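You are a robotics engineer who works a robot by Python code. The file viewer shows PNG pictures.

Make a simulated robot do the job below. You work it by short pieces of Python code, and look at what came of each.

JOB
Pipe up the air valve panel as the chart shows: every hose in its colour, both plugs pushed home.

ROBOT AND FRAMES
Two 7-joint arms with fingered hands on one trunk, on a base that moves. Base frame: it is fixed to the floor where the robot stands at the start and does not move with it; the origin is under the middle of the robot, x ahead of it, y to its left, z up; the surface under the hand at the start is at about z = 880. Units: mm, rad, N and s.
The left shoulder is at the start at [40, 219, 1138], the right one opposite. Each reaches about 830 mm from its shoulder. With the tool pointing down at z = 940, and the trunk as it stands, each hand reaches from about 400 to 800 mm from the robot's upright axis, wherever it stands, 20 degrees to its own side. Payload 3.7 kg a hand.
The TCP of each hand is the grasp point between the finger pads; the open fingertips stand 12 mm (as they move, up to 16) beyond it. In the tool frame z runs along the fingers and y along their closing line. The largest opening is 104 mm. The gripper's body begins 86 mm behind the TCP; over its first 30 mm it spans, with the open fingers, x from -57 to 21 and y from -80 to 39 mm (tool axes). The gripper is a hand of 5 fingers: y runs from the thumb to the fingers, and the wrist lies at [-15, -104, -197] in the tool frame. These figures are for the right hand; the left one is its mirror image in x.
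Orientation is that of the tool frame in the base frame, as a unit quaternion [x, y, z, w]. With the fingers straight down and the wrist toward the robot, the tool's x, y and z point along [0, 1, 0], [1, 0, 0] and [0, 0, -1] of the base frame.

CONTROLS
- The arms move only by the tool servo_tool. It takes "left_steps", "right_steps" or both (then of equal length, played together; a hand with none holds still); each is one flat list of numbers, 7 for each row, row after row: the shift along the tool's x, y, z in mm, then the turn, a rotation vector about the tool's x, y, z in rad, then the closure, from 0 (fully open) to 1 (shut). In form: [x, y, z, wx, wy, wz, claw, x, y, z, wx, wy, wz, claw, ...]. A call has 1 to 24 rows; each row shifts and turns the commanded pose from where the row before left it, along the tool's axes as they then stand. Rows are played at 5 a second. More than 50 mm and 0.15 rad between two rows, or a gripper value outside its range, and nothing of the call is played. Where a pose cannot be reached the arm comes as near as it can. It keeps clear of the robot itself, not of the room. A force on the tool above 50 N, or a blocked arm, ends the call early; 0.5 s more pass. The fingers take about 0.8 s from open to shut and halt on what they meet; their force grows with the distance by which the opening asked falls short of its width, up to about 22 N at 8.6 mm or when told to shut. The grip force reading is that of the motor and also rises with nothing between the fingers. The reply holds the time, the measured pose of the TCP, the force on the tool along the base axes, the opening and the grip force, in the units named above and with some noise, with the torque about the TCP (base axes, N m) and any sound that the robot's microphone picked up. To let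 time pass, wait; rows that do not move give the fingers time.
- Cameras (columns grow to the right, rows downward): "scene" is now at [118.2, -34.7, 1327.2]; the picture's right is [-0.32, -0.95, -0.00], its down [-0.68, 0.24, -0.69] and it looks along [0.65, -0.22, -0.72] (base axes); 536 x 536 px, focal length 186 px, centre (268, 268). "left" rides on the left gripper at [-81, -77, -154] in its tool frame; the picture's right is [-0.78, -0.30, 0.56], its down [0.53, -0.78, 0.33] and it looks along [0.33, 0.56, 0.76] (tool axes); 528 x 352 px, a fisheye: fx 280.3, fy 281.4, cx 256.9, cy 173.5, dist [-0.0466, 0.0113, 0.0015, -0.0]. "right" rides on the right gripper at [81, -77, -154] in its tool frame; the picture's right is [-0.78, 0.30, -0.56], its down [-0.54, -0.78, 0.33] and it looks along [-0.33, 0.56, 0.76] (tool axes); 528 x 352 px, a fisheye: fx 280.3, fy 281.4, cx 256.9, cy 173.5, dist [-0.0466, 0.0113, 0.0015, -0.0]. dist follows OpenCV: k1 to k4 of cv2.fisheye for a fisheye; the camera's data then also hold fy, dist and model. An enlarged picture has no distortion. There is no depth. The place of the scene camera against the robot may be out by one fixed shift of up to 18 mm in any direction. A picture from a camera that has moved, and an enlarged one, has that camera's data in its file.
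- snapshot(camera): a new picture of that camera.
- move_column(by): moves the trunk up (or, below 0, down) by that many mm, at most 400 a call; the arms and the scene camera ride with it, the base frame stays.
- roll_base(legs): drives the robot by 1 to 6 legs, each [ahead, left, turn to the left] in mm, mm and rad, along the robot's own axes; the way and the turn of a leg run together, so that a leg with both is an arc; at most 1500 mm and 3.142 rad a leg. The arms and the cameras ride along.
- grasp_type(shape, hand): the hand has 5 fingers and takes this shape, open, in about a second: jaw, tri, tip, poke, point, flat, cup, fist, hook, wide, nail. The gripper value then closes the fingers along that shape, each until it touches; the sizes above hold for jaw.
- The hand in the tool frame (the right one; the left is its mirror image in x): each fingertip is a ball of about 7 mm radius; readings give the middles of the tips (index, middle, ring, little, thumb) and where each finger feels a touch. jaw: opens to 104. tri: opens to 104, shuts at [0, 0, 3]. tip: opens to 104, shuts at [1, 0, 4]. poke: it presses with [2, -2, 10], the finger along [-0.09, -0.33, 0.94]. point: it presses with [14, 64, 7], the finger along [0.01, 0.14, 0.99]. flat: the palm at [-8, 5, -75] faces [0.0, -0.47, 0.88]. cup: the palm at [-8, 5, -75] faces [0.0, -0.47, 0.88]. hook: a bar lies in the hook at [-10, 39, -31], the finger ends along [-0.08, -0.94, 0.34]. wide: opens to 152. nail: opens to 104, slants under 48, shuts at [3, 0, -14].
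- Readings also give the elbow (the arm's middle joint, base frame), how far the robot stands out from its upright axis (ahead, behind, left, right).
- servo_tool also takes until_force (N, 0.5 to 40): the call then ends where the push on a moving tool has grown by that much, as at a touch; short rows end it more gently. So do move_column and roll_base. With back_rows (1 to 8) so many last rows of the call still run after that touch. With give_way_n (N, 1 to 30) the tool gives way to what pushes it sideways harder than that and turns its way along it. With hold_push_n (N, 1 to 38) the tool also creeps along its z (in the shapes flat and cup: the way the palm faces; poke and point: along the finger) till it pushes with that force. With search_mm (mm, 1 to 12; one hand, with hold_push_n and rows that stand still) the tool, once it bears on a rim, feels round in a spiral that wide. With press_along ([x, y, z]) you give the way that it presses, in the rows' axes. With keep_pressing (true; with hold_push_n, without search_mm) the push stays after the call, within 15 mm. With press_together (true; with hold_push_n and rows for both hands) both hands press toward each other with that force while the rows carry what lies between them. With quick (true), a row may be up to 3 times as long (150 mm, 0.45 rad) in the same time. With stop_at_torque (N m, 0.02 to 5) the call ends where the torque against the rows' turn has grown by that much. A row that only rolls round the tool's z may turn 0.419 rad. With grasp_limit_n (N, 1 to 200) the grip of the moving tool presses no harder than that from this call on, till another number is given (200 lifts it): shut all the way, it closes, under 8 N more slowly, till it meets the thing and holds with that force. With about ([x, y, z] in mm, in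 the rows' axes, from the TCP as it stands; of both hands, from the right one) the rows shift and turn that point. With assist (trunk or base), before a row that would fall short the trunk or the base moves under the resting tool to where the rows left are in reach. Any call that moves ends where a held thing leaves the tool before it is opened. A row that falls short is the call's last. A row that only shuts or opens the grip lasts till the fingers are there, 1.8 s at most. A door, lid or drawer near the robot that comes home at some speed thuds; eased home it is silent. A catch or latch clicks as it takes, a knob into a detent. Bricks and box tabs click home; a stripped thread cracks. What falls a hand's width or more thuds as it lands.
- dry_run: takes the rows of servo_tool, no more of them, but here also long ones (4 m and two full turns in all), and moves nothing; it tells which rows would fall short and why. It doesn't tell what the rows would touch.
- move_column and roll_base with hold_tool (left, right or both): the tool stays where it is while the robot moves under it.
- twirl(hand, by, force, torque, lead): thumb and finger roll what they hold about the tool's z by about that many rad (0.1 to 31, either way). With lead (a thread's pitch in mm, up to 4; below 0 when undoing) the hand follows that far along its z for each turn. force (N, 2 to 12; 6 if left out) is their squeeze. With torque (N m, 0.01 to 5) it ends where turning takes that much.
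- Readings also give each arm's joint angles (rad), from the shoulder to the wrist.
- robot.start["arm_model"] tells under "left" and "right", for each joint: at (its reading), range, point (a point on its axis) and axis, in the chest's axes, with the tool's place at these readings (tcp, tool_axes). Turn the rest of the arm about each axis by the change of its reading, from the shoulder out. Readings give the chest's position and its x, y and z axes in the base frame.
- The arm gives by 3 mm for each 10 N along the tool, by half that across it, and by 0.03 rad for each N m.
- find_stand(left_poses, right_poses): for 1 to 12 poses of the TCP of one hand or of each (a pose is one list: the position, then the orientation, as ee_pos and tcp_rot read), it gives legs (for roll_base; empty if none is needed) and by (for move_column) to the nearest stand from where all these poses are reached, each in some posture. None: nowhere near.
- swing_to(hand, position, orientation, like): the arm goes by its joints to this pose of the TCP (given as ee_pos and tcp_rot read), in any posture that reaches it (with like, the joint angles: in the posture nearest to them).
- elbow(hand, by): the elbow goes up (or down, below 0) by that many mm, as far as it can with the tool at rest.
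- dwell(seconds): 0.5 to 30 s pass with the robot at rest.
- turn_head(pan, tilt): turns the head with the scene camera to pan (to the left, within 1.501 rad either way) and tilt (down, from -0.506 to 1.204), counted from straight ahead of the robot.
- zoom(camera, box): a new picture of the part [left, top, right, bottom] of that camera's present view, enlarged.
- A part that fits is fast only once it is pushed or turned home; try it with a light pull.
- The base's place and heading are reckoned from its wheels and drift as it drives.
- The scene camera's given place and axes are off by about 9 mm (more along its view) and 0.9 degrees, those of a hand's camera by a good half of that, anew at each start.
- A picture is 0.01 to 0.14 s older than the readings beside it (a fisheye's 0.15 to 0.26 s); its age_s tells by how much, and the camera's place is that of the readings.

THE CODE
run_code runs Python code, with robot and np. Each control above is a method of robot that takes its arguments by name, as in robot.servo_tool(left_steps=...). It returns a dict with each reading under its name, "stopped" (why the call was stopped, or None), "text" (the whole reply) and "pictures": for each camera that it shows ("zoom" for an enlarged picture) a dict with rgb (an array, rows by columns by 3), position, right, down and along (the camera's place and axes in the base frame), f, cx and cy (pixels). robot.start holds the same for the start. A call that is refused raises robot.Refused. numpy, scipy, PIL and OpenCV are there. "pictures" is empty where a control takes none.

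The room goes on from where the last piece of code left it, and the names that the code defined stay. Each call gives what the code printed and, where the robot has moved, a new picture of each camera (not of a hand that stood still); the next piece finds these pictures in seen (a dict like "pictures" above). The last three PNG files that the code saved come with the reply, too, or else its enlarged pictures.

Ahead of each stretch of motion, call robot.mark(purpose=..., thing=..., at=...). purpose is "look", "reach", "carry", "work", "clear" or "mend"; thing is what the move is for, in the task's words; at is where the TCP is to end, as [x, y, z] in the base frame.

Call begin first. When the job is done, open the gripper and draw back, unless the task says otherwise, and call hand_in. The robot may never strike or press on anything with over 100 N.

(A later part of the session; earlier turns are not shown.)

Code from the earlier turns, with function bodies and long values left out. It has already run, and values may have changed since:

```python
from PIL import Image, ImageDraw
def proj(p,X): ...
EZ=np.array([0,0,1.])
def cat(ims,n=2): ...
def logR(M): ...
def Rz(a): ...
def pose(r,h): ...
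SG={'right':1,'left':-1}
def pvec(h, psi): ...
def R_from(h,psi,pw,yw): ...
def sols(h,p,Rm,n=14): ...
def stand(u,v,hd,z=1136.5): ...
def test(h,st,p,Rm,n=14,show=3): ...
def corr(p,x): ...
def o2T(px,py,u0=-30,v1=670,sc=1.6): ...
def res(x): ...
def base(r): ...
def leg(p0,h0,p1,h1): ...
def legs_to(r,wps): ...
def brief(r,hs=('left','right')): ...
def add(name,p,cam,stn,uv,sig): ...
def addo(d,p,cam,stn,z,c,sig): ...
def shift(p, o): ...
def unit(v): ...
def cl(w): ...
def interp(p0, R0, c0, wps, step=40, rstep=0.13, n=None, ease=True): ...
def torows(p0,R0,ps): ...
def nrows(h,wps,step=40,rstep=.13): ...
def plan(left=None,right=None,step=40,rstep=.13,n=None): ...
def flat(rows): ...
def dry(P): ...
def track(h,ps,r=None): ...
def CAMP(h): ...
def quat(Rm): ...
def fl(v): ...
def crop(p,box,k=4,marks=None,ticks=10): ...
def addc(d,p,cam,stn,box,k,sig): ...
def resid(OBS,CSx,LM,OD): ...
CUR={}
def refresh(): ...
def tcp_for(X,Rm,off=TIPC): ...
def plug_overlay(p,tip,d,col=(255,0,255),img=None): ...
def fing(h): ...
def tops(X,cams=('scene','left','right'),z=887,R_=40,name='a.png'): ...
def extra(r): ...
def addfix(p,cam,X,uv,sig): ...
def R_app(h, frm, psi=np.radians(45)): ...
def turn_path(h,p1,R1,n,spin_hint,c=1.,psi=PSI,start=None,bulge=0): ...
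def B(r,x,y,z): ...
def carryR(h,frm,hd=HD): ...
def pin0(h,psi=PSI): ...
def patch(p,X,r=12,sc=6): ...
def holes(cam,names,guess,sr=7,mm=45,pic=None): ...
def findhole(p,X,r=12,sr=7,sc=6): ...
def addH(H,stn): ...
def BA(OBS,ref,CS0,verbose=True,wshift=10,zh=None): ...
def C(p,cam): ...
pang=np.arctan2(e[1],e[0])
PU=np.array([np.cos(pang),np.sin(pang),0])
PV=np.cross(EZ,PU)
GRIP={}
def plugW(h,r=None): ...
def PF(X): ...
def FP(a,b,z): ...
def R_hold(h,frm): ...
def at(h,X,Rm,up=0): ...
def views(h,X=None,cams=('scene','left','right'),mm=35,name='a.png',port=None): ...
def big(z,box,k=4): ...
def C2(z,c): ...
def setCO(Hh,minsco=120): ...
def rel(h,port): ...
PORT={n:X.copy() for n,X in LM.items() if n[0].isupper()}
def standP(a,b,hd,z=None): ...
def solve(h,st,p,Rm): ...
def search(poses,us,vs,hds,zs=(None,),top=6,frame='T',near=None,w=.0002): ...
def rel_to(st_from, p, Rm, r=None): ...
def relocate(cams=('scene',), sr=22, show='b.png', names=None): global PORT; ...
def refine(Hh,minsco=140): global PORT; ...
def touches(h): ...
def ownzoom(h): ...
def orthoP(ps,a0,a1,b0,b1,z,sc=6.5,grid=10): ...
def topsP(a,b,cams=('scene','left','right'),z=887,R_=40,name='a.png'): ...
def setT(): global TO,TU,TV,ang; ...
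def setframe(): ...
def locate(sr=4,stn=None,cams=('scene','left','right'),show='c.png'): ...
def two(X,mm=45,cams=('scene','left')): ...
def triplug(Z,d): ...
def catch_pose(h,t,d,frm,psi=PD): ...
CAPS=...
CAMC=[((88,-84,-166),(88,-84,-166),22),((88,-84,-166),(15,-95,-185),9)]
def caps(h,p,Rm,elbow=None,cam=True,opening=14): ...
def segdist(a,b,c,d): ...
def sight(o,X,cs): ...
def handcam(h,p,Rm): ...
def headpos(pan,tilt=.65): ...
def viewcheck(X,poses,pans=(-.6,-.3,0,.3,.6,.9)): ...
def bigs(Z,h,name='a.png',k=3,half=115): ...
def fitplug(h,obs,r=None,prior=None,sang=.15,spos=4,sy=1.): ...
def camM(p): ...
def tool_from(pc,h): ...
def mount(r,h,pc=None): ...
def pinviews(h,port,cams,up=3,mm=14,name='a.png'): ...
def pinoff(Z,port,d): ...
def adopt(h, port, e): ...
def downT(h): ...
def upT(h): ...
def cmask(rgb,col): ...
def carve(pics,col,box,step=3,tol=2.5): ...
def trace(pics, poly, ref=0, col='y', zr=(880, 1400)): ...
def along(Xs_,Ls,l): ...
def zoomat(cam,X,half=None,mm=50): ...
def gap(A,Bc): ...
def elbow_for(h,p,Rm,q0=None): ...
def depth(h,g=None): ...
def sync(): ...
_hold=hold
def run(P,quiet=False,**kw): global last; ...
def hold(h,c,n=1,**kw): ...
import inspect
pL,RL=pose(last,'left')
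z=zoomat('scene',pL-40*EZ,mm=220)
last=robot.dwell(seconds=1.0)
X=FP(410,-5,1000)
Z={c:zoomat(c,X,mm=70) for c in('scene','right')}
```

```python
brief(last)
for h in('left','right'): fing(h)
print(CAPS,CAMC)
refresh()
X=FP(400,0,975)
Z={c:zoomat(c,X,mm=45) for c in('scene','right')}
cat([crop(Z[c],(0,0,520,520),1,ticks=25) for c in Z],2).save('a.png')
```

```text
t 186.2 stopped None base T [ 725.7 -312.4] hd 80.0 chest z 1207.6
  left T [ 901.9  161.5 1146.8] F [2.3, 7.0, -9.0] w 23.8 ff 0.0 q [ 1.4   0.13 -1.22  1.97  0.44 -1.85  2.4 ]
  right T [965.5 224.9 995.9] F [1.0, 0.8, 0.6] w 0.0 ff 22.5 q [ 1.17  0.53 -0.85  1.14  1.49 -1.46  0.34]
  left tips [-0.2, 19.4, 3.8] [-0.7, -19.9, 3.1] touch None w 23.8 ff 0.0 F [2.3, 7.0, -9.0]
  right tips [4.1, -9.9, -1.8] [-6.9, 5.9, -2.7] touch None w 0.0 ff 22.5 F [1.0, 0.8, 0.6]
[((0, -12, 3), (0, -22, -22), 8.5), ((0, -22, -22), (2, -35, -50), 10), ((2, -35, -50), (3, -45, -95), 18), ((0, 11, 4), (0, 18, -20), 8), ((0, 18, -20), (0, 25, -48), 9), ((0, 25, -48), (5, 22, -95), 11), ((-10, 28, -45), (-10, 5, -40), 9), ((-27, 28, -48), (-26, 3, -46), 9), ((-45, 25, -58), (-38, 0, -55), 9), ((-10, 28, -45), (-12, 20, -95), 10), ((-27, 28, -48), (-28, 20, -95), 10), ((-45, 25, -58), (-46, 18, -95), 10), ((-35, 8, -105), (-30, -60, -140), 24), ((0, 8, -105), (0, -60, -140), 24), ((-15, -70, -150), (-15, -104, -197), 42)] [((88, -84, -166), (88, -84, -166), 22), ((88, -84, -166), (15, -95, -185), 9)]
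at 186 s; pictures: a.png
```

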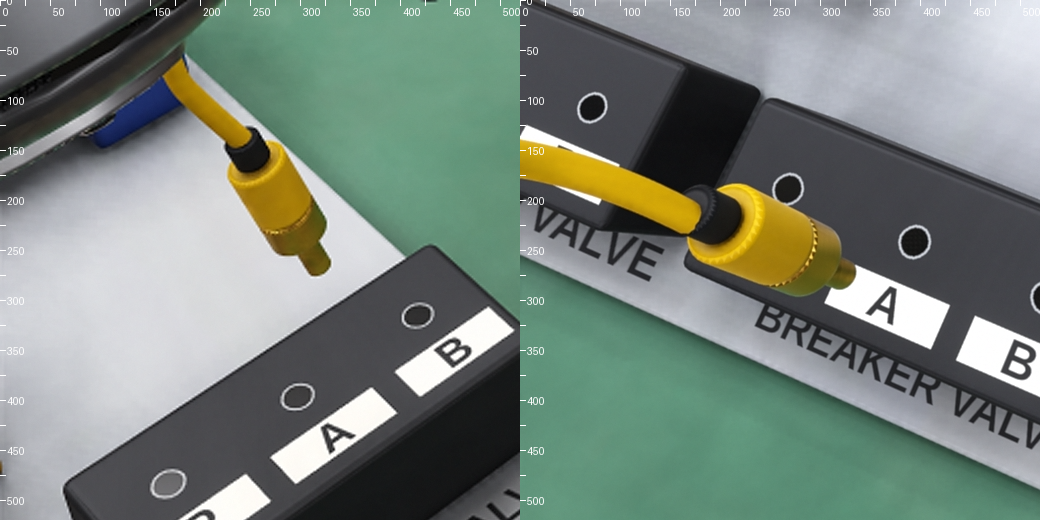

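```python
t_,d_=triplug(Z,{'scene':((319,268),(245,137)),'right':((326,274),(183,211))})
pL,RL=pose(last,'left');print(PF(pL), PF(pL+RL@np.array([-.2,19.4,3.8])))
F=np.array(last['left_ft_force']);print(F@PU,F@PV,F[2])
print(np.linalg.norm(pL+RL@np.array([-.2,19.4,3.8])-PORT['PULL3']-35*EZ))
z=ownzoom('left');z2=robot.zoom(camera='left',box=[180,150,300,270])['pictures']['zoom']
Image.fromarray(z2['rgb']).save('a.png')
z3=zoomat('right',PORT['PULL3']+20*EZ,mm=35);Image.fromarray(z3['rgb']).save('b.png')
print(last['text'][:1500])
```

```text
tip [408.4  -5.2 976.1] dir [ 0.16 -0.16 -0.97] len 46.0 [0.3, 0.3] [0.0, 0.0]
[ 406.8   -6.4 1146.8] [ 402.9   12.8 1144.4]
1.9077697609541089 7.1169104630583275 -9.0
238.84578656002154
t: 186.2
left_ee_pos: [1246.3, -470.9, 1147.0]
left_tcp_rot: [-0.138, 0.896, 0.061, 0.419]
left_ft_force: [2.3, 7.0, -9.0]
left_mean force: [2.07, 6.57, -8.65]
left_torque: [-0.25, -0.02, -0.1]
left_grip_width: 23.8
left_finger_force: 0.0
left_shape: tip
left_fingertips: [[-0.2, 19.4, 3.8], [8.8, -3.7, -48.0], [25.9, -6.8, -55.8], [35.5, -7.8, -62.2], [-0.7, -19.9, 3.1]]
left_joint angles: [1.398, 0.131, -1.216, 1.965, 0.443, -1.847, 2.405]
left_elbow: [884.9, -488.3, 1158.4]
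right_ee_pos: [1321.0, -421.5, 995.6]
right_tcp_rot: [0.043, 0.941, -0.169, -0.288]
right_ft_force: [1.0, 0.8, 0.6]
right_mean force: [0.12, -0.17, -0.23]
right_torque: [0.0, 0.01, -0.01]
right_grip_width: 0.0
right_finger_force: 22.5
right_shape: tip
right_fingertips: [[4.1, -9.9, -1.8], [-8.0, -2.1, -57.6], [-25.2, -3.8, -65.1], [-37.4, -6.0, -70.7], [-6.9, 5.9, -2.7]]
right_joint angles: [1.173, 0.529, -0.853, 1.136, 1.491, -1.464, 0.344]
right_elbow: [1431.2, -755.3, 1111.3]
trunk travel left (down, up): [-445.0, 27.0]
robot x, y, heading: [977.1, -898.3, 1.193]
stands out: [655.0, 309.0, 310.0, 445.0]
chest position: [981.4, -897.6, 1207.6]
chest axes: [[0.3693, 0.9293, -0.0059], [-0.9293, 0.3693, 0.0011], [0.0032, 0.0051, 1.0]]
head pan, tilt: [-0.449, 0.649]
at 186 s; pictures: a.png, b.png
```

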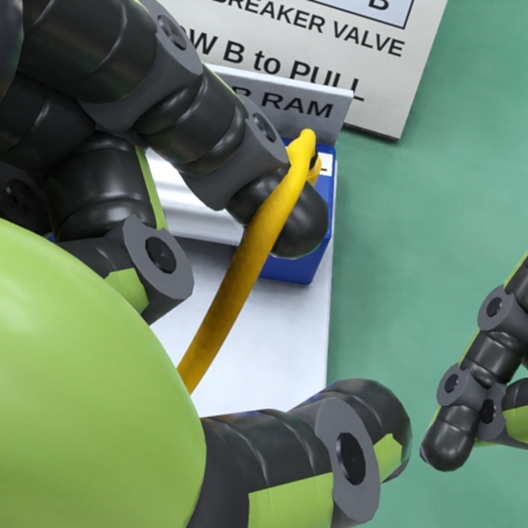

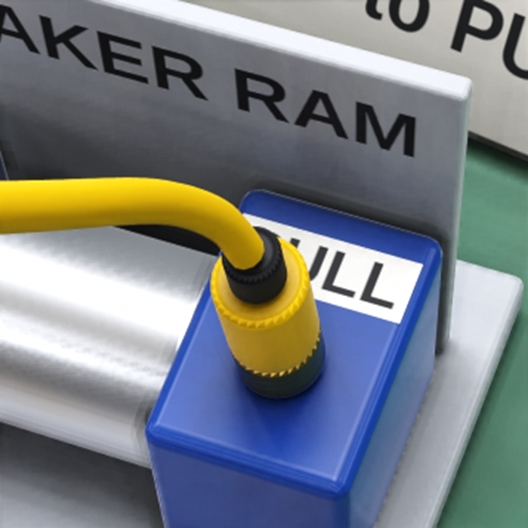

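```python
def catch2(h,t,d,frm,psi=np.radians(45),dl=-2.,s=28.,y=-.5):
    yaw=pang+np.radians(frm)+(0 if h=='right' else np.pi)
    Rm=R_from(h,psi,d,[np.cos(yaw),np.sin(yaw),0]);pt=pvec(h,psi)
    n=unit(np.cross([0,1.,0],pt));n*=np.sign(n[2])
    tip=np.array([.6*SG[h],0,3.8])+s*pt+dl*n+np.array([0,y,0]);GRIP[h]=(tip,pt)
    return t-Rm@tip,Rm,Rm@n
def inP(v): return np.array([v@PU,v@PV,v[2]])
p1,R1,n1=catch2('right',t_,d_,85)
print(PF(p1),inP(n1),depth('right')[:3])
viewcheck(t_,{'right':(p1,R1),'left':pose(last,'left')},pans=(-.45,0,.3))
P=plan(right=[(p1-35*n1,R1,cl(32)),(p1,R1,cl(30))],step=22)
print(len(P['right']));track('right',P['right']);dry(P)
```

```text
   right depth offset -2.0 (+ is outward), grip 28.0 from tip, y -0.5
[ 404.6   -0.  1005.7] [-1.   0.1 -0.2] (np.float64(-2.0), np.float64(27.999999999999996), np.float64(-0.5))
  margins {'right': ('0.71', '0'), 'left': ('0.09', '0')}
  scene sight by pan {-0.45: 3.7, 0: -14.7, 0.3: -24.4}
  cam right px [261.5 243.2] sight -6.1 az 103 el 77 dist 217
  cam left px [224.3 288. ] sight -7.6 az 69 el 73 dist 348
  hand gap 2
6
  track right end [ 1.04  0.77 -0.96  1.81  1.29 -1.12  0.9 ] min margin 0.63 maxerr 0.0
DRY 6 rows: every row is in reach
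right fingertips at the last pose, as now bent (base frame): [[1240.0, -474.0, 1010.0], [1282.0, -468.0, 1047.0], [1301.0, -474.0, 1045.0], [1313.0, -478.0, 1043.0], [1250.0, -461.0, 1002.0]]
at 186 s; pictures: scene
```

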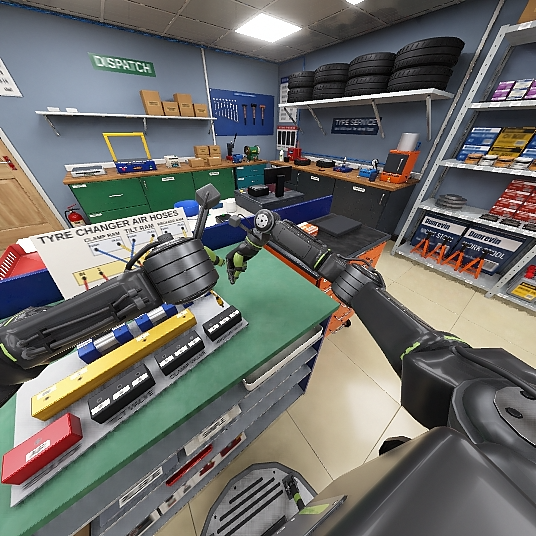

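```python
for frm in(40,60,85,100):
  for psi in(45,52,58):
    p1,R1,n1=catch2('right',t_,d_,frm,np.radians(psi))
    e=elbow_for('right',p1,R1)
    g=gap(caps('right',p1,R1,e[0],opening=30),caps('left',*pose(last,'left'),last['left_elbow'],opening=24))
    zmin=min(min(a[2],b[2])-r for a,b,r in caps('right',p1,R1))
    print(frm,psi,'gap %.0f %d %d'%g,'margin %.2f'%e[1],'zmin %.0f'%zmin)
```

```text
40 45 gap -19 15 2 margin 0.33 zmin 995
40 52 gap -17 15 2 margin 0.32 zmin 994
40 58 gap -2 15 2 margin 0.29 zmin 994
60 45 gap -29 15 2 margin 0.45 zmin 994
60 52 gap -8 15 2 margin 0.43 zmin 994
60 58 gap 10 15 2 margin 0.42 zmin 994
85 45 gap 1 15 2 margin 0.71 zmin 993
85 52 gap 20 15 2 margin 0.72 zmin 993
85 58 gap 38 15 2 margin 0.74 zmin 993
100 45 gap 21 15 2 margin 0.80 zmin 993
100 52 gap 41 15 2 margin 0.83 zmin 992
100 58 gap 53 15 0 margin 0.85 zmin 992
at 186 s; pictures: none, as the robot has not moved
```

```python
p1,R1,n1=catch2('right',t_,d_,98,np.radians(50))
robot.mark(purpose='mend',thing='free plug of the yellow hose',at=fl(p1))
P=plan(right=[(p1-35*n1,R1,cl(32)),(p1,R1,cl(30))],step=20)
run(P);fing('right');fing('left')
Z=views('right',cams=('scene','right'),mm=30)
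```

```text
right err [ 0.9 -1.4  0.1] rot 0.004
  right tips [0.0, 22.1, 3.6] [-0.2, -22.1, 3.0] touch None w 30.0 ff 0.0 F [0.4, -0.3, 0.6]
  left tips [-0.2, 19.4, 3.8] [-0.7, -19.9, 3.1] touch None w 22.9 ff 0.0 F [2.3, 6.2, -8.5]
views ['scene', 'right']
at 189 s; pictures: scene, right, a.png
```

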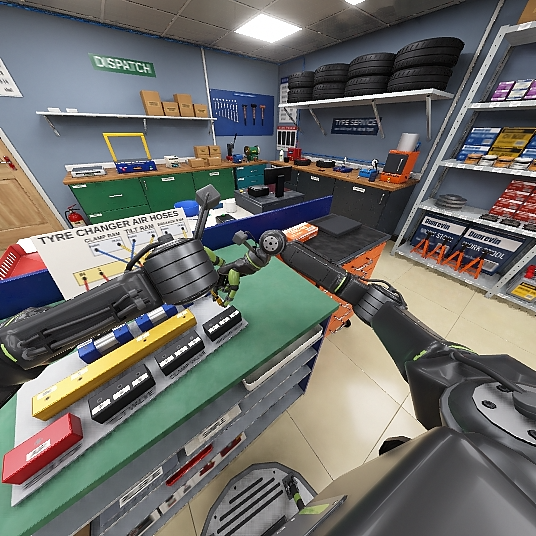

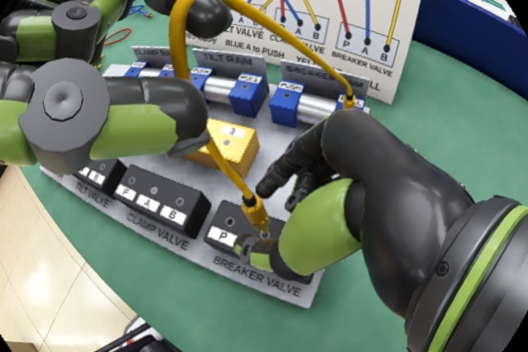

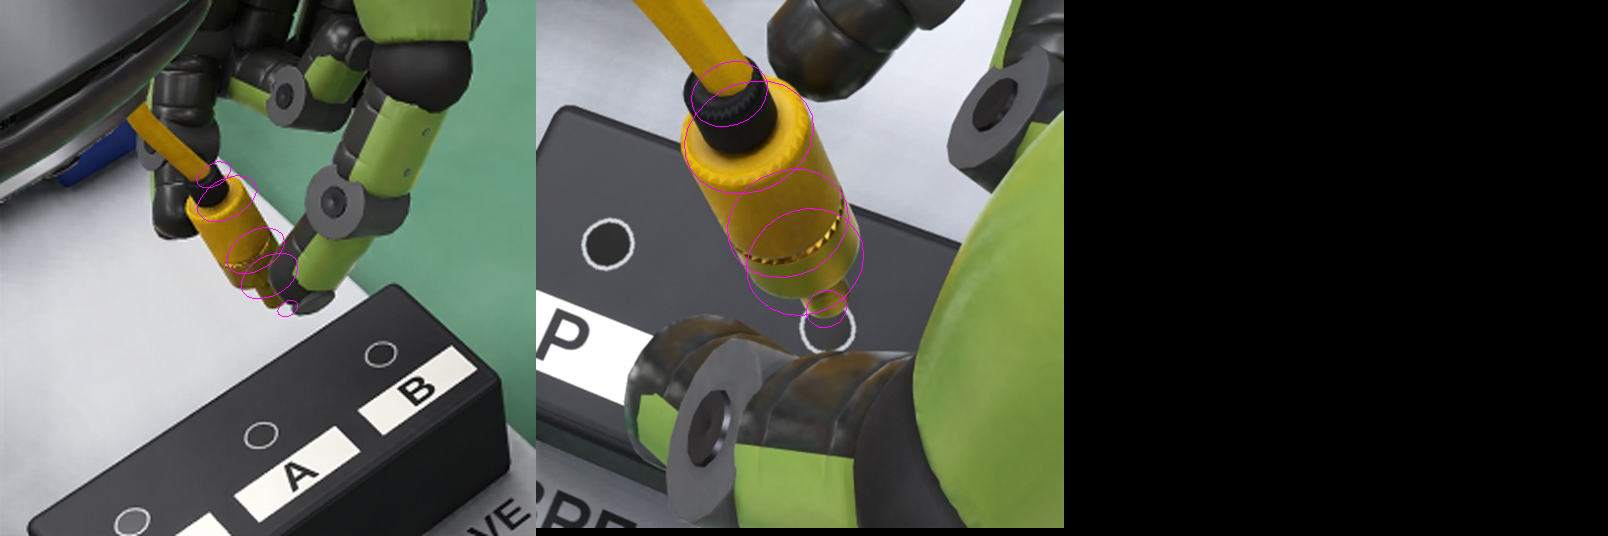

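```python
g0=GRIP['right']
t2,d2=triplug(Z,{'scene':((273,302),(205,171)),'right':((290,306),(186,85))})
p,Rm=pose(last,'right');g=(Rm.T@(t2-p),Rm.T@d2);print(g);depth('right',g)
```

```text
tip [408.2  -5.5 978. ] dir [ 0.17 -0.15 -0.97] len 46.5 [1.7, 1.7] [0.5, 0.5]
(array([-20.1,   0.5,  19.4]), array([-0.8,  0. ,  0.6]))
   right depth offset -1.3 (+ is outward), grip 25.9 from tip, y 0.2
at 189 s; pictures: none, as the robot has not moved
```

```python
p,Rm=pose(last,'right');n=Rm@depth('right',g)[3]
pn=p+.7*n-1.5*d2
run({'right':[(pn,Rm,cl(20))]});hold('right',1.,n=2);fing('right');fing('left')
GRIP['right']=(Rm.T@(t2-pn),Rm.T@d2)
Z=views('right',cams=('scene','right'),mm=30)
```

```text
right depth offset -1.3 (+ is outward), grip 25.9 from tip, y 0.2
   right err [-0.1  1.6  0.2] rot 0.004
  right tips [0.4, 11.0, 4.4] [0.2, -10.9, 3.1] touch [[0.8, 7.4, 3.6], None, None, None, [-0.1, -6.2, 2.8]] w 6.3 ff 22.4 F [-0.3, -0.2, 0.3]
  left tips [-0.2, 19.4, 3.8] [-0.7, -19.9, 3.1] touch None w 23.9 ff 0.1 F [2.4, 7.3, -9.1]
views ['scene', 'right']
at 192 s; pictures: scene, right, a.png
```

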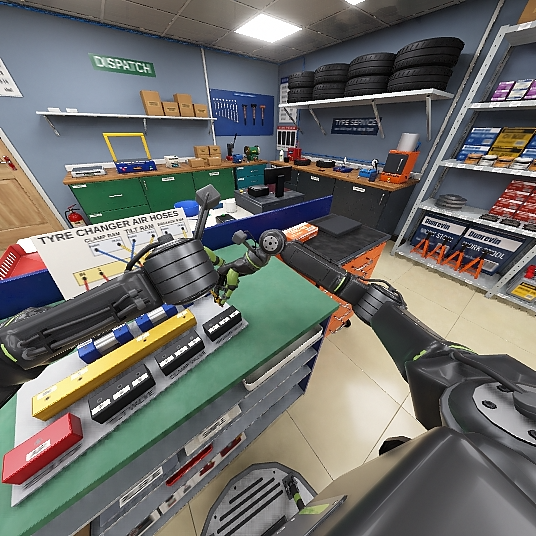

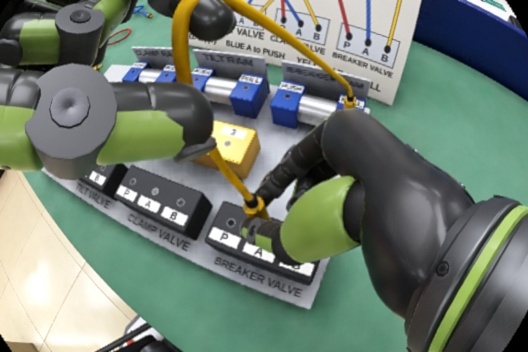

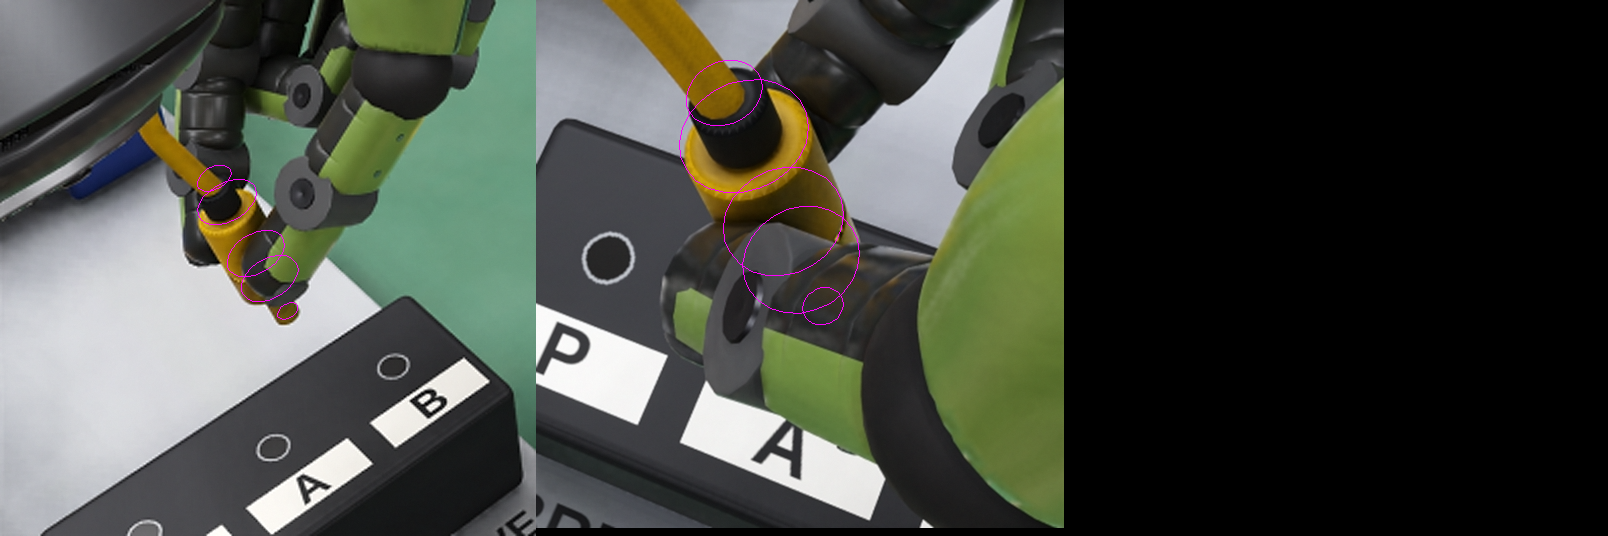

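```python
pL,RL=pose(last,'left');print([inP(RL[:,i]) for i in range(3)])
cr=caps('right',*pose(last,'right'),last['right_elbow'])
for dv in [(0,0,0),(-3,15,-25),(-12,25,-50),(-40,25,-65),(-70,25,-70)]:
    p=pL+dv[0]*PU+dv[1]*PV+dv[2]*EZ
    print(dv,'gap %.0f %d %d'%gap(cr,caps('left',p,RL,opening=24)), 'zmin %.0f'%min(min(a[2],b[2])-r for a,b,r in caps('left',p,RL)))
Rv=R_app('left',-85,np.radians(55));pv=FP(290,20,1000)
print(np.degrees(np.linalg.norm(logR(RL.T@Rv))))
RB=R_hold('right',90);hb=at('right',PORT['B3'],RB,3)
viewcheck(PORT['B3']+3*EZ,{'right':hb[:2],'left':(pv,Rv)},pans=(-.45,-.2,0,.3,.6))
```

```text
[array([-0.6, -0.2, -0.8]), array([-0.3,  0.9, -0. ]), array([ 0.7,  0.3, -0.6])]
(0, 0, 0) gap 33 15 2 zmin 1136
(-3, 15, -25) gap 40 2 0 zmin 1111
(-12, 25, -50) gap 35 2 0 zmin 1086
(-40, 25, -65) gap 49 2 0 zmin 1071
(-70, 25, -70) gap 74 1 0 zmin 1066
16.18231238195264
  margins {'right': ('0.91', '0'), 'left': ('0.31', '0')}
  scene sight by pan {-0.45: 1.6, -0.2: 2.2, 0: 2.8, 0.3: 3.9, 0.6: 5.1}
  cam right px [264.8 242.3] sight -5.1 az 132 el 62 dist 216
  cam left px [364.8 261.4] sight 11.8 az 16 el 44 dist 317
  hand gap 128
at 192 s; pictures: none, as the robot has not moved
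```

```python
robot.mark(purpose='mend',thing='yellow hose off the left index',at=fl(pL-70*PU+25*PV-70*EZ))
W=[(pL+a*PU+b*PV+z*EZ,RL,cl(24)) for a,b,z in [(-3,15,-25),(-12,25,-50),(-38,22,-65),(-70,18,-72)]]
run(plan(left=W,step=18));fing('left');fing('right')
z=zoomat('scene',FP(410,60,1060),mm=170);Image.fromarray(z['rgb']).resize((800,800)).save('a.png')
```

```text
left err [ 0.5 -3.8  4.1] rot 0.009
  left tips [-0.2, 19.4, 3.8] [-0.7, -19.9, 3.1] touch None w 25.0 ff 0.1 F [-0.1, -1.5, 0.1]
  right tips [0.4, 11.0, 4.4] [0.7, -10.8, 3.1] touch [[1.1, 6.7, 3.8], None, None, None, [1.1, -5.3, 2.9]] w 6.9 ff 22.0 F [0.5, 0.6, -0.4]
at 196 s; pictures: scene, left, a.png
```

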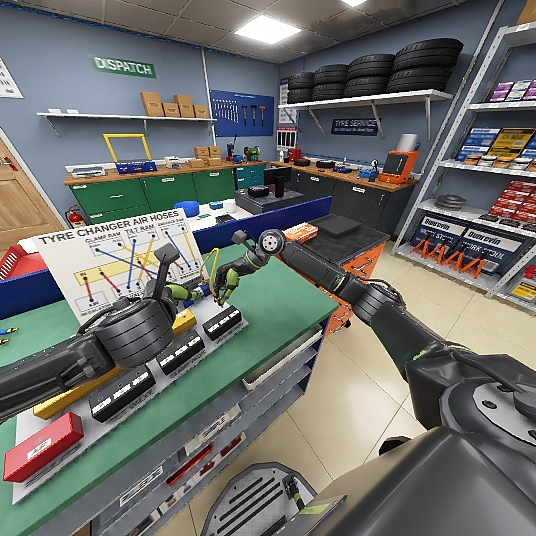

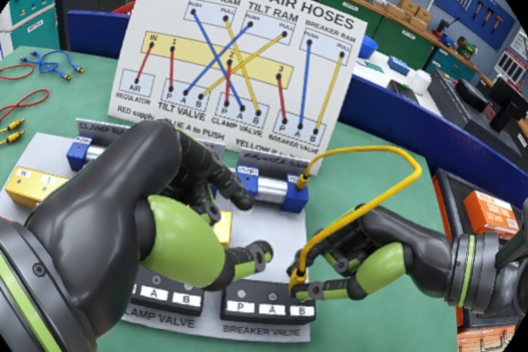

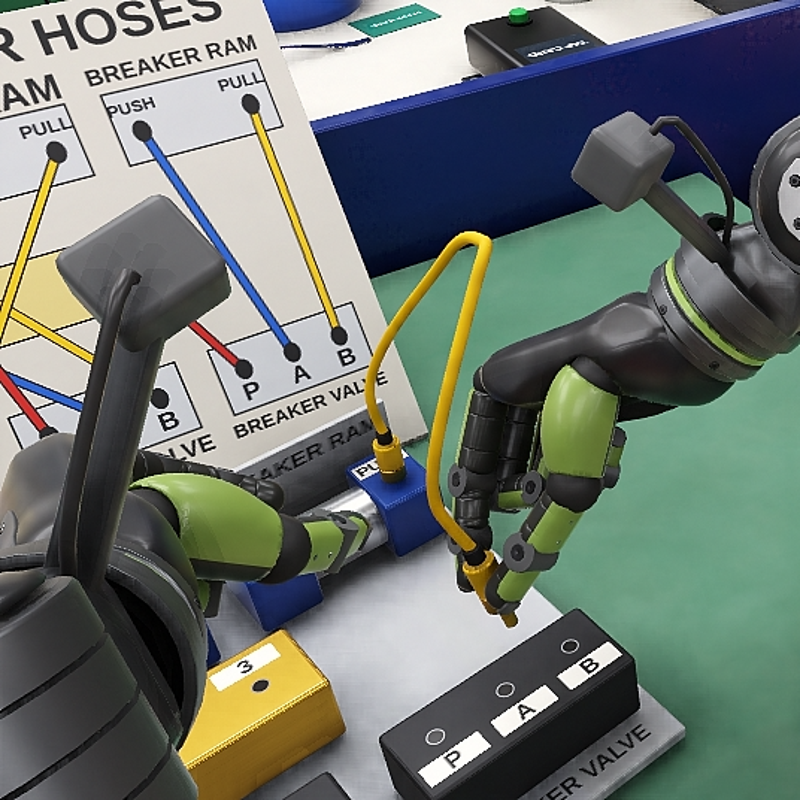

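```python
Z=views('right',mm=30);bigs(Z,'right',name='b.png',k=2,half=170)
```

```text
views ['scene', 'left', 'right']
at 196 s; pictures: a.png
```

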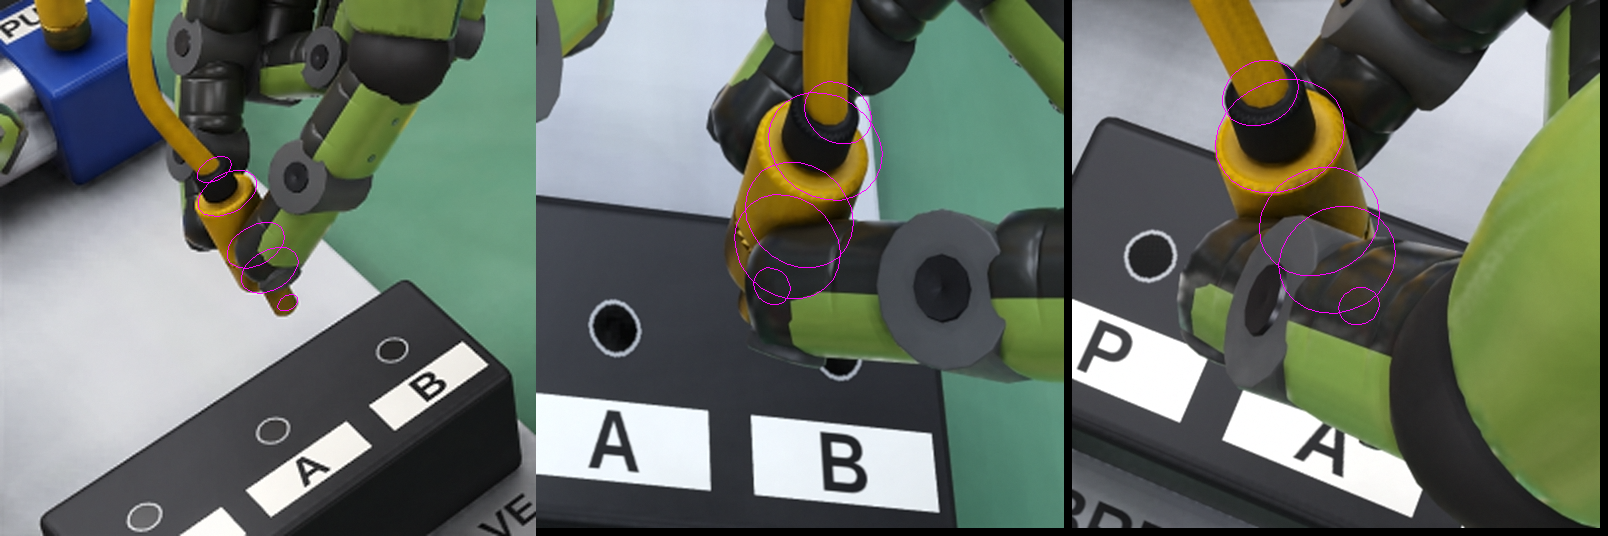

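```python
fitplug('right',[(Z['scene'],'scene',0,(285,308)),(Z['scene'],'scene',39,(227,196)),(Z['right'],'right',39,(209,137)),(Z['right'],'right',47,(194,95)),(Z['left'],'left',39,(277,150))])
depth('right')
RB=R_hold('right',90);hb=at('right',PORT['B3'],RB,3.5)
pv=FP(295,15,1015)
robot.mark(purpose='carry',thing='yellow plug to BREAKER VALVE B',at=fl(hb[0]))
P=plan(right=[at('right',PORT['B3'],RB,18),hb],left=[(FP(312,12,1040),R_app('left',-80,np.radians(53)),cl(27)),(pv,Rv,cl(27))],step=16)
run(P);rel('right','B3');fing('right')
Z=pinviews('right','B3',('scene','left'))
```

```text
right tip [-22.    1.   21.4] centre [0.9 0.6 1.9] y0 0.4 psi 49.6 side 0.8 res/sigma [ 0.   0.  -0.2  0.7 -0.2  0.  -0.6  0.1  1.1 -0.5]
   right depth offset -1.3 (+ is outward), grip 28.6 from tip, y 0.6
   left err [-0.3  0.1 -0.6] rot 0.004
   right err [0.3 0.8 0.1] rot 0.006
   right B3 pin [0.2 0.6 3.6] tilt -0.1 -0.3 F [ 0.1 -0.4 -1. ]
  right tips [0.4, 11.0, 4.4] [0.7, -10.8, 3.1] touch [[1.5, 7.8, 4.2], None, None, None, [1.0, -6.0, 2.7]] w 6.6 ff 22.3 F [0.1, -0.4, -1.0]
at 198 s; pictures: scene, right, left, a.png
```

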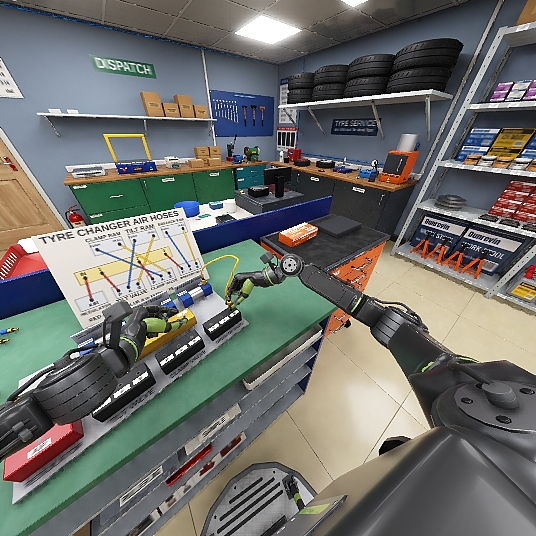

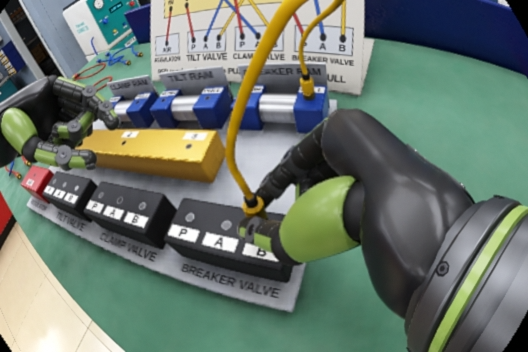

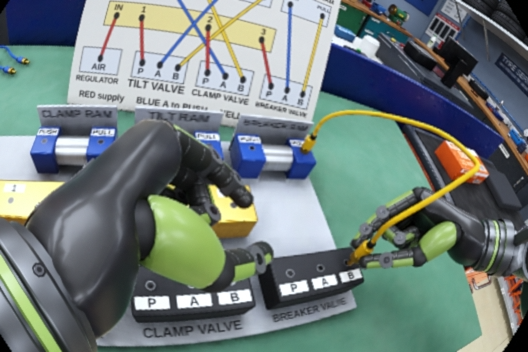

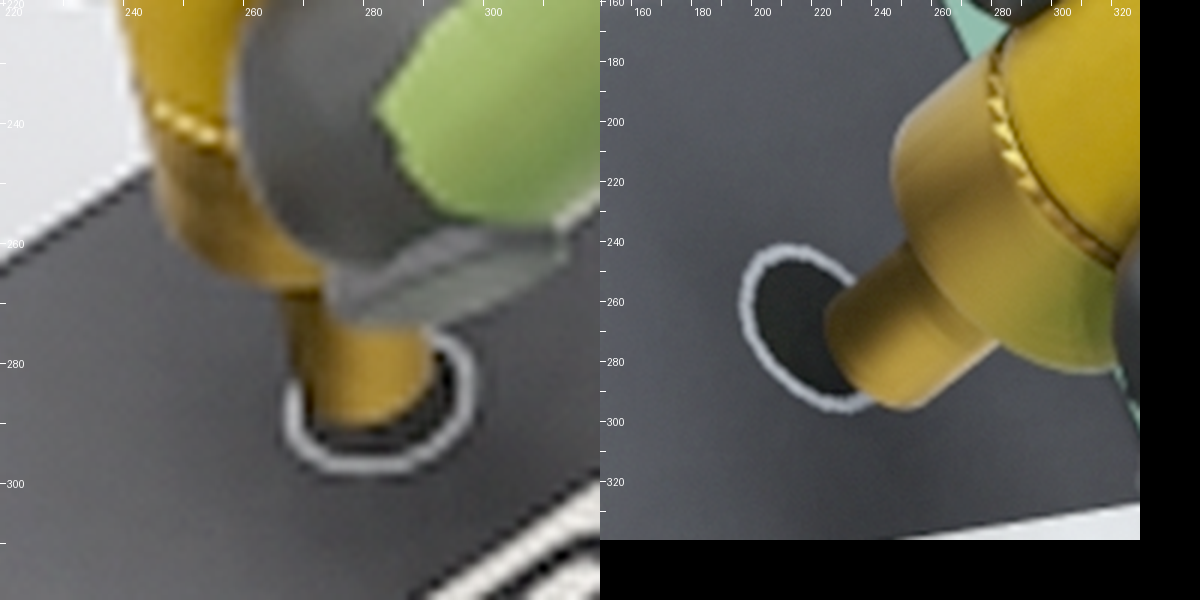

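```python
e=pinoff(Z,'B3',{'scene':((280.8,282),(282.3,285.5)),'left':((242.5,275),(220.5,268.5))})
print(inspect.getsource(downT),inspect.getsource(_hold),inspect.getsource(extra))
```

```text
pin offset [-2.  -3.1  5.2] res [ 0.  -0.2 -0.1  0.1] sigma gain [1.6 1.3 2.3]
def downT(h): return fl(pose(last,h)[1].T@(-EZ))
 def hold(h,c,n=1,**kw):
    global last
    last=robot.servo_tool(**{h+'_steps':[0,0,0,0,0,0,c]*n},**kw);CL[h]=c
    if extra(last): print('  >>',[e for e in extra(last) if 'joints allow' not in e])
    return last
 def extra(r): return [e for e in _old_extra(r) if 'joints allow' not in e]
at 198 s; pictures: none, as the robot has not moved
```

```python
def pinoff2(Z,h,port,d,sp=(2.5,2.5,1.3),sm=.3):
    t,_=plugW(h);e0=PF(t)-PF(PORT[port]);A=[np.diag(1/np.array(sp))];b=[e0/np.array(sp)]
    for c,(pin,hole) in d.items():
        pc=C(Z[c],c);X=PORT[port];u0=proj(pc,X)
        J=np.c_[proj(pc,X+PU)-u0,proj(pc,X+PV)-u0,proj(pc,X+EZ)-u0];s_=np.linalg.norm(J,2)*sm
        A.append(J/s_);b.append((np.array(pin,float)-hole-.7*J[:,2])/s_)
    A=np.vstack(A);b=np.concatenate(b);x=np.linalg.lstsq(A,b,rcond=None)[0]
    print('pin offset',x,'model',e0,'res/sig',A@x-b,'sd',np.sqrt(np.diag(np.linalg.inv(A.T@A))));return x
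e=pinoff2(Z,'right','B3',{'scene':((280.8,282),(282.3,285.5)),'left':((242.5,275),(220.5,268.5))})
adopt('right','B3',e)
RB=pose(last,'right')[1]
robot.mark(purpose='work',thing='yellow plug into BREAKER VALVE B',at=fl(at('right',PORT['B3'],RB,-12)[0]))
run({'right':[at('right',PORT['B3'],RB,3)]},quiet=True);rel('right','B3')
run({'right':[at('right',PORT['B3'],RB,u) for u in(0,-3,-6,-8)]},until_force=5,quiet=True);rel('right','B3');fing('right');print(last['stopped'])
Z=pinviews('right','B3',('scene','left'))
```

```text
pin offset [-1.6 -2.9  4.7] model [0.2 0.6 3.6] res/sig [-0.7 -1.4  0.8  0.5 -0.5 -0.8  0.1] sd [0.4 0.4 0.6]
   right B3 pin [-0.4 -0.6  2.6] tilt -0.1 -0.4 F [ 1.   0.2 -0.1]
   right B3 pin [ 0.4  1.6 -5.3] tilt 0.1 0.0 F [ 0.1 -0.9  3.5]
  right tips [0.4, 11.0, 4.4] [0.7, -10.8, 3.1] touch [[1.6, 7.3, 3.9], None, None, None, [1.3, -6.0, 3.5]] w 7.5 ff 21.4 F [0.1, -0.9, 3.5]
None
at 199 s; pictures: scene, right, a.png
```

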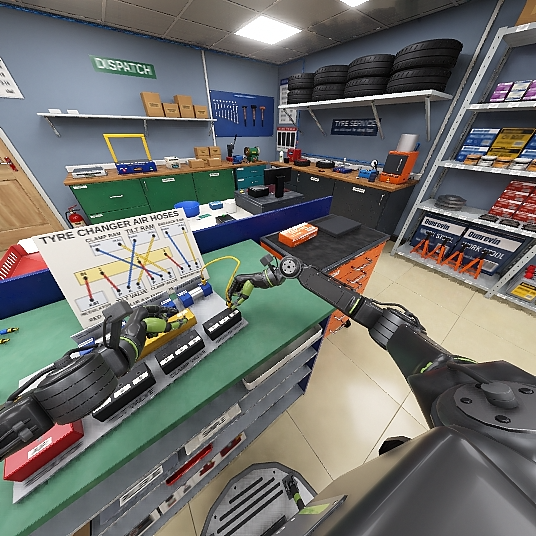

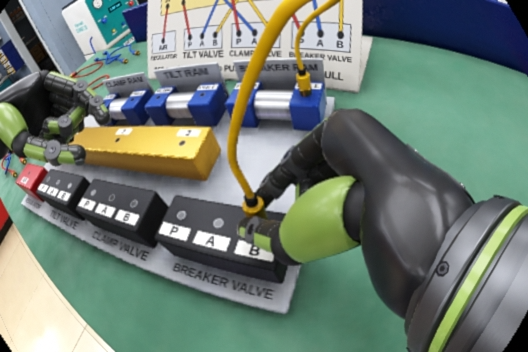

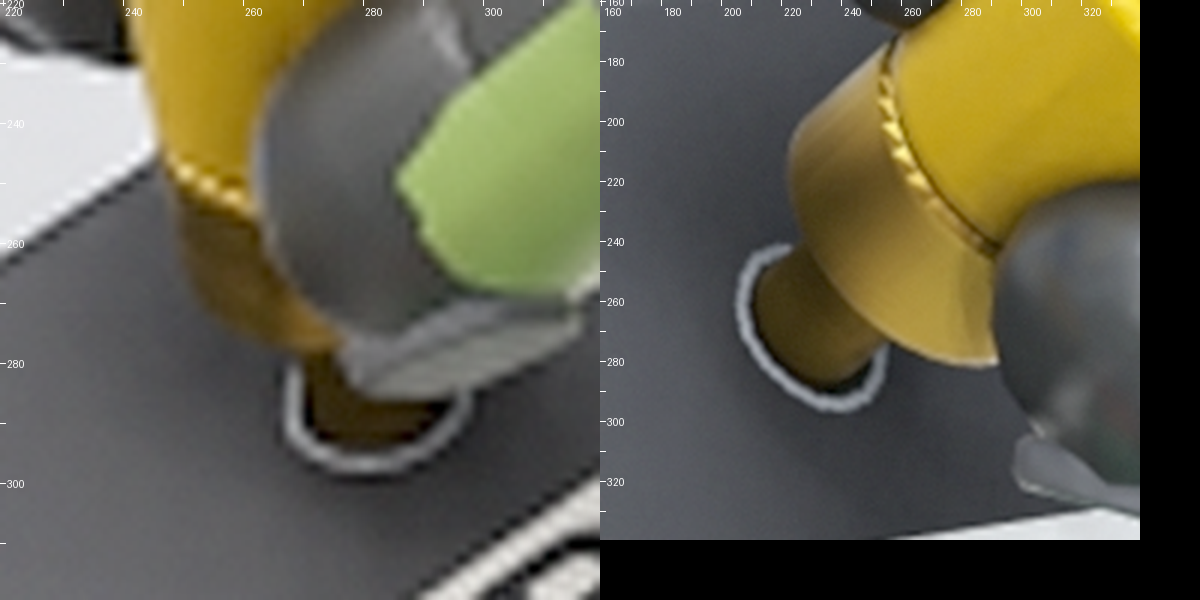

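```python
hold('right',1.,n=8,hold_push_n=20,press_along=downT('right'));rel('right','B3');fing('right')
Z=pinviews('right','B3',('scene','left'))
```

```text
right B3 pin [ -0.1   2.  -13.3] tilt -0.2 0.8 F [ 1.2 -2.8 19.2]
  right tips [2.5, 10.4, 3.8] [4.8, -11.2, 3.1] touch [[2.5, 6.1, 3.0], None, None, None, [3.5, -7.3, 2.9]] w 7.9 ff 21.8 F [1.0, -2.9, 19.2]
at 201 s; pictures: scene, right, a.png
```

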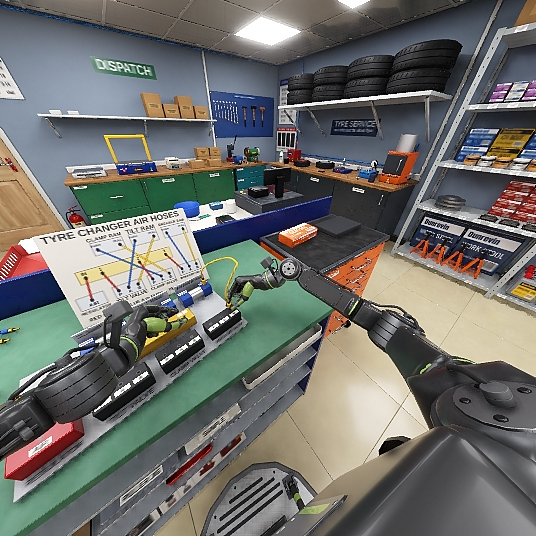

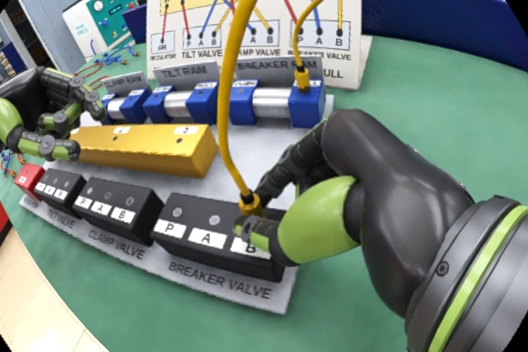

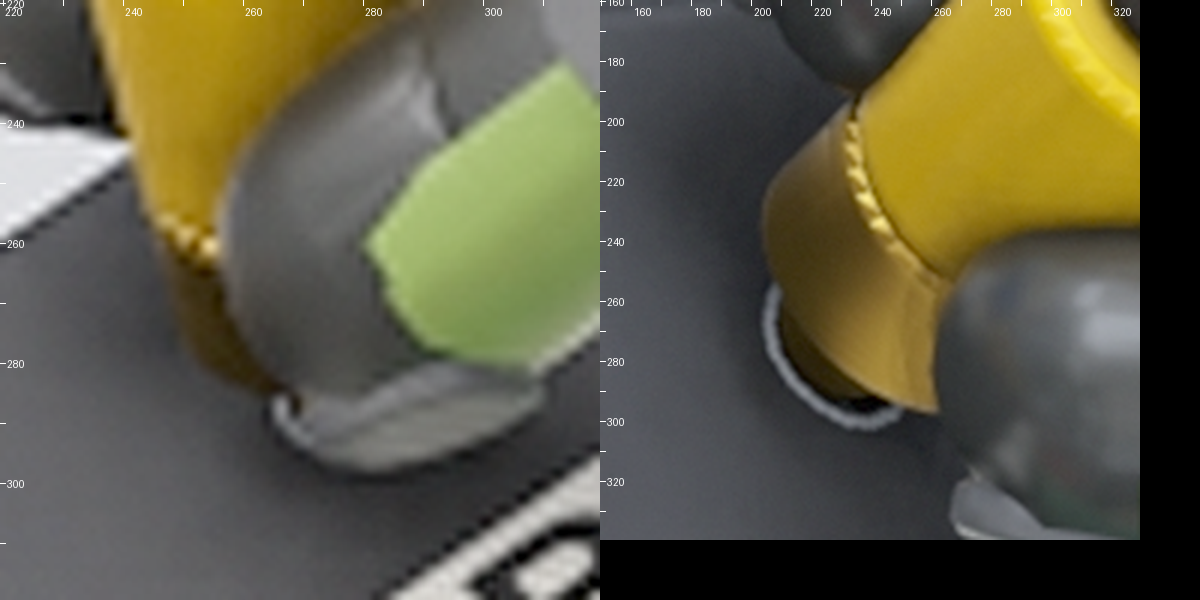

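```python
print(last['text'][:200])
hold('right',1.,n=5,hold_push_n=27,press_along=downT('right'));rel('right','B3');fing('right')
Z=pinviews('right','B3',('scene','left'))
```

```text
t: 201.0
left_ee_pos: [1134.5, -443.3, 1016.0]
left_tcp_rot: [-0.014, 0.887, 0.006, 0.462]
left_ft_force: [-0.6, 1.1, 0.1]
left_mean force: [0.01, 0.03, 0.17]
left_torque: [0.0, 0.03, -0.02]
left_grip
   right B3 pin [  0.7   1.5 -16. ] tilt -0.5 1.1 F [ 1.1 -2.4 24.5]
  right tips [2.5, 10.4, 3.8] [7.7, -10.3, 3.5] touch [[3.0, 6.2, 3.4], None, None, None, [6.2, -6.9, 3.4]] w 8.1 ff 22.3 F [1.0, -2.5, 24.5]
at 202 s; pictures: scene, right, a.png
```

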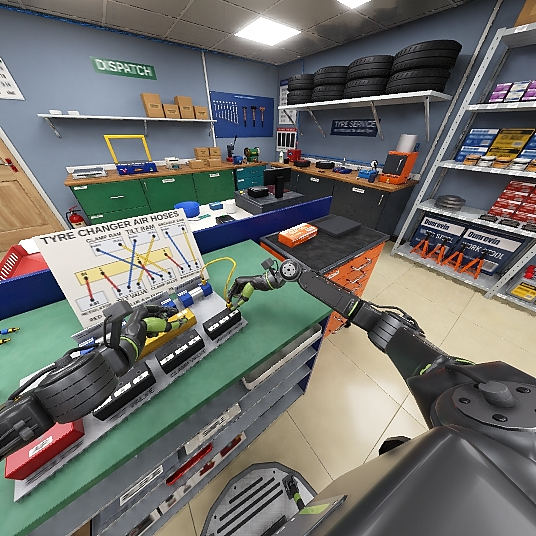

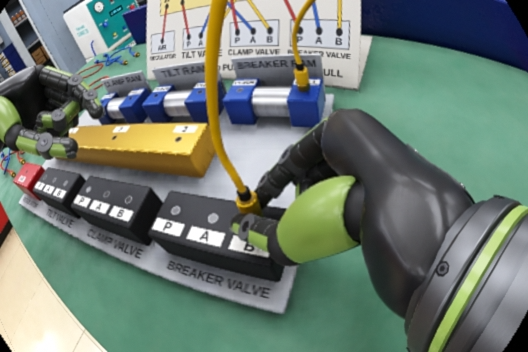

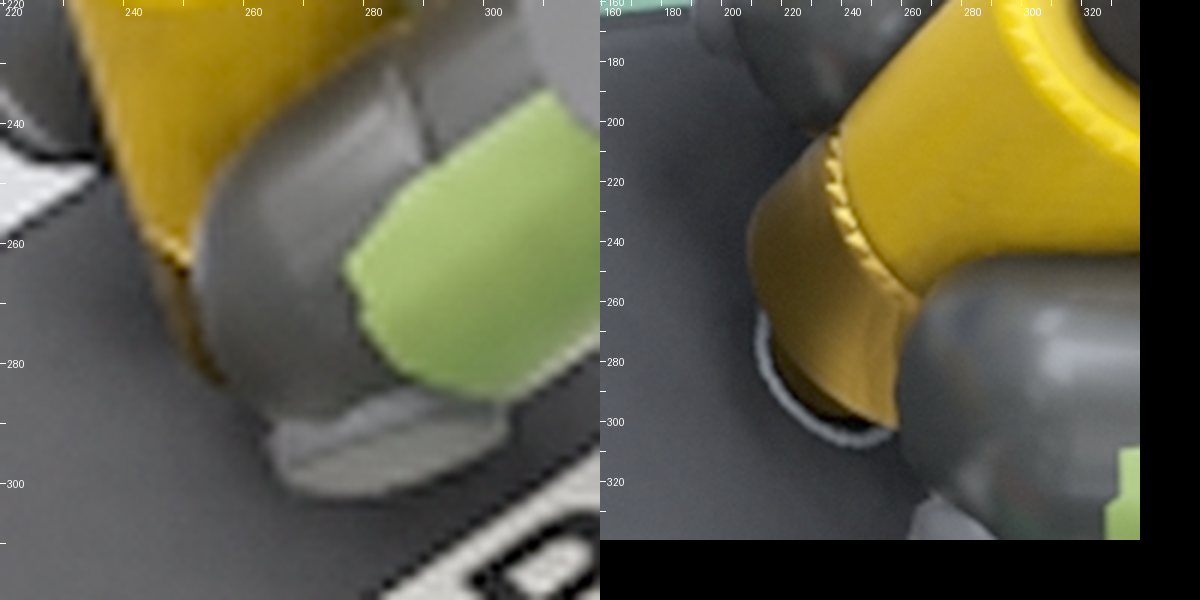

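```python
print([k for k in last.keys()]);print(last['text'][-500:])
ims=[]
for c in('scene','left','right'):
    z=zoomat(c,PORT['B3']+15*EZ,mm=28);ims.append(plug_overlay(C(z,c),PORT['B3']-8*EZ,-EZ))
cat(ims,3).save('a.png')
ims=[]
for c in('scene','left','right'):
    z=zoomat(c,PORT['PULL3']+15*EZ,mm=28);ims.append(plug_overlay(C(z,c),PORT['PULL3']-12*EZ,-EZ))
cat(ims,3).save('b.png')
```

```text
['stopped', 'text', 't', 'left_ee_pos', 'left_tcp_rot', 'left_ft_force', 'left_mean force', 'left_torque', 'left_grip_width', 'left_finger_force', 'left_shape', 'left_fingertips', 'left_joint angles', 'left_elbow', 'right_ee_pos', 'right_tcp_rot', 'right_ft_force', 'right_mean force', 'right_torque', 'right_grip_width', 'right_finger_force', 'right_shape', 'right_fingertips', 'right_touch', 'right_joint angles', 'right_elbow', "right joints allow a turn about the tool's z of", 'trunk travel left (down, up)', 'robot x, y, heading', 'stands out', 'chest position', 'chest axes', 'head pan, tilt', 'pictures', 'left_raw', 'right_raw']
 3.4], -, -, -, [6.2, -6.9, 3.4]]
right_joint angles: [0.661, 0.71, -0.641, 1.545, 1.613, -0.942, 0.265]
right_elbow: [1442.1, -865.2, 1021.5]
right joints allow a turn about the tool's z of: [2.618, -1.396]
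trunk travel left (down, up): [-445.0, 27.0]
robot x, y, heading: [977.2, -898.3, 1.193]
stands out: [587.0, 313.0, 492.0, 496.0]
chest position: [976.6, -903.9, 1207.7]
chest axes: [[0.3694, 0.9293, 0.0009], [-0.9293, 0.3694, 0.0003], [-0.0001, -0.0009, 1.0]]
head pan, tilt: [-0.449, 0.649]
at 202 s; pictures: a.png, b.png
```

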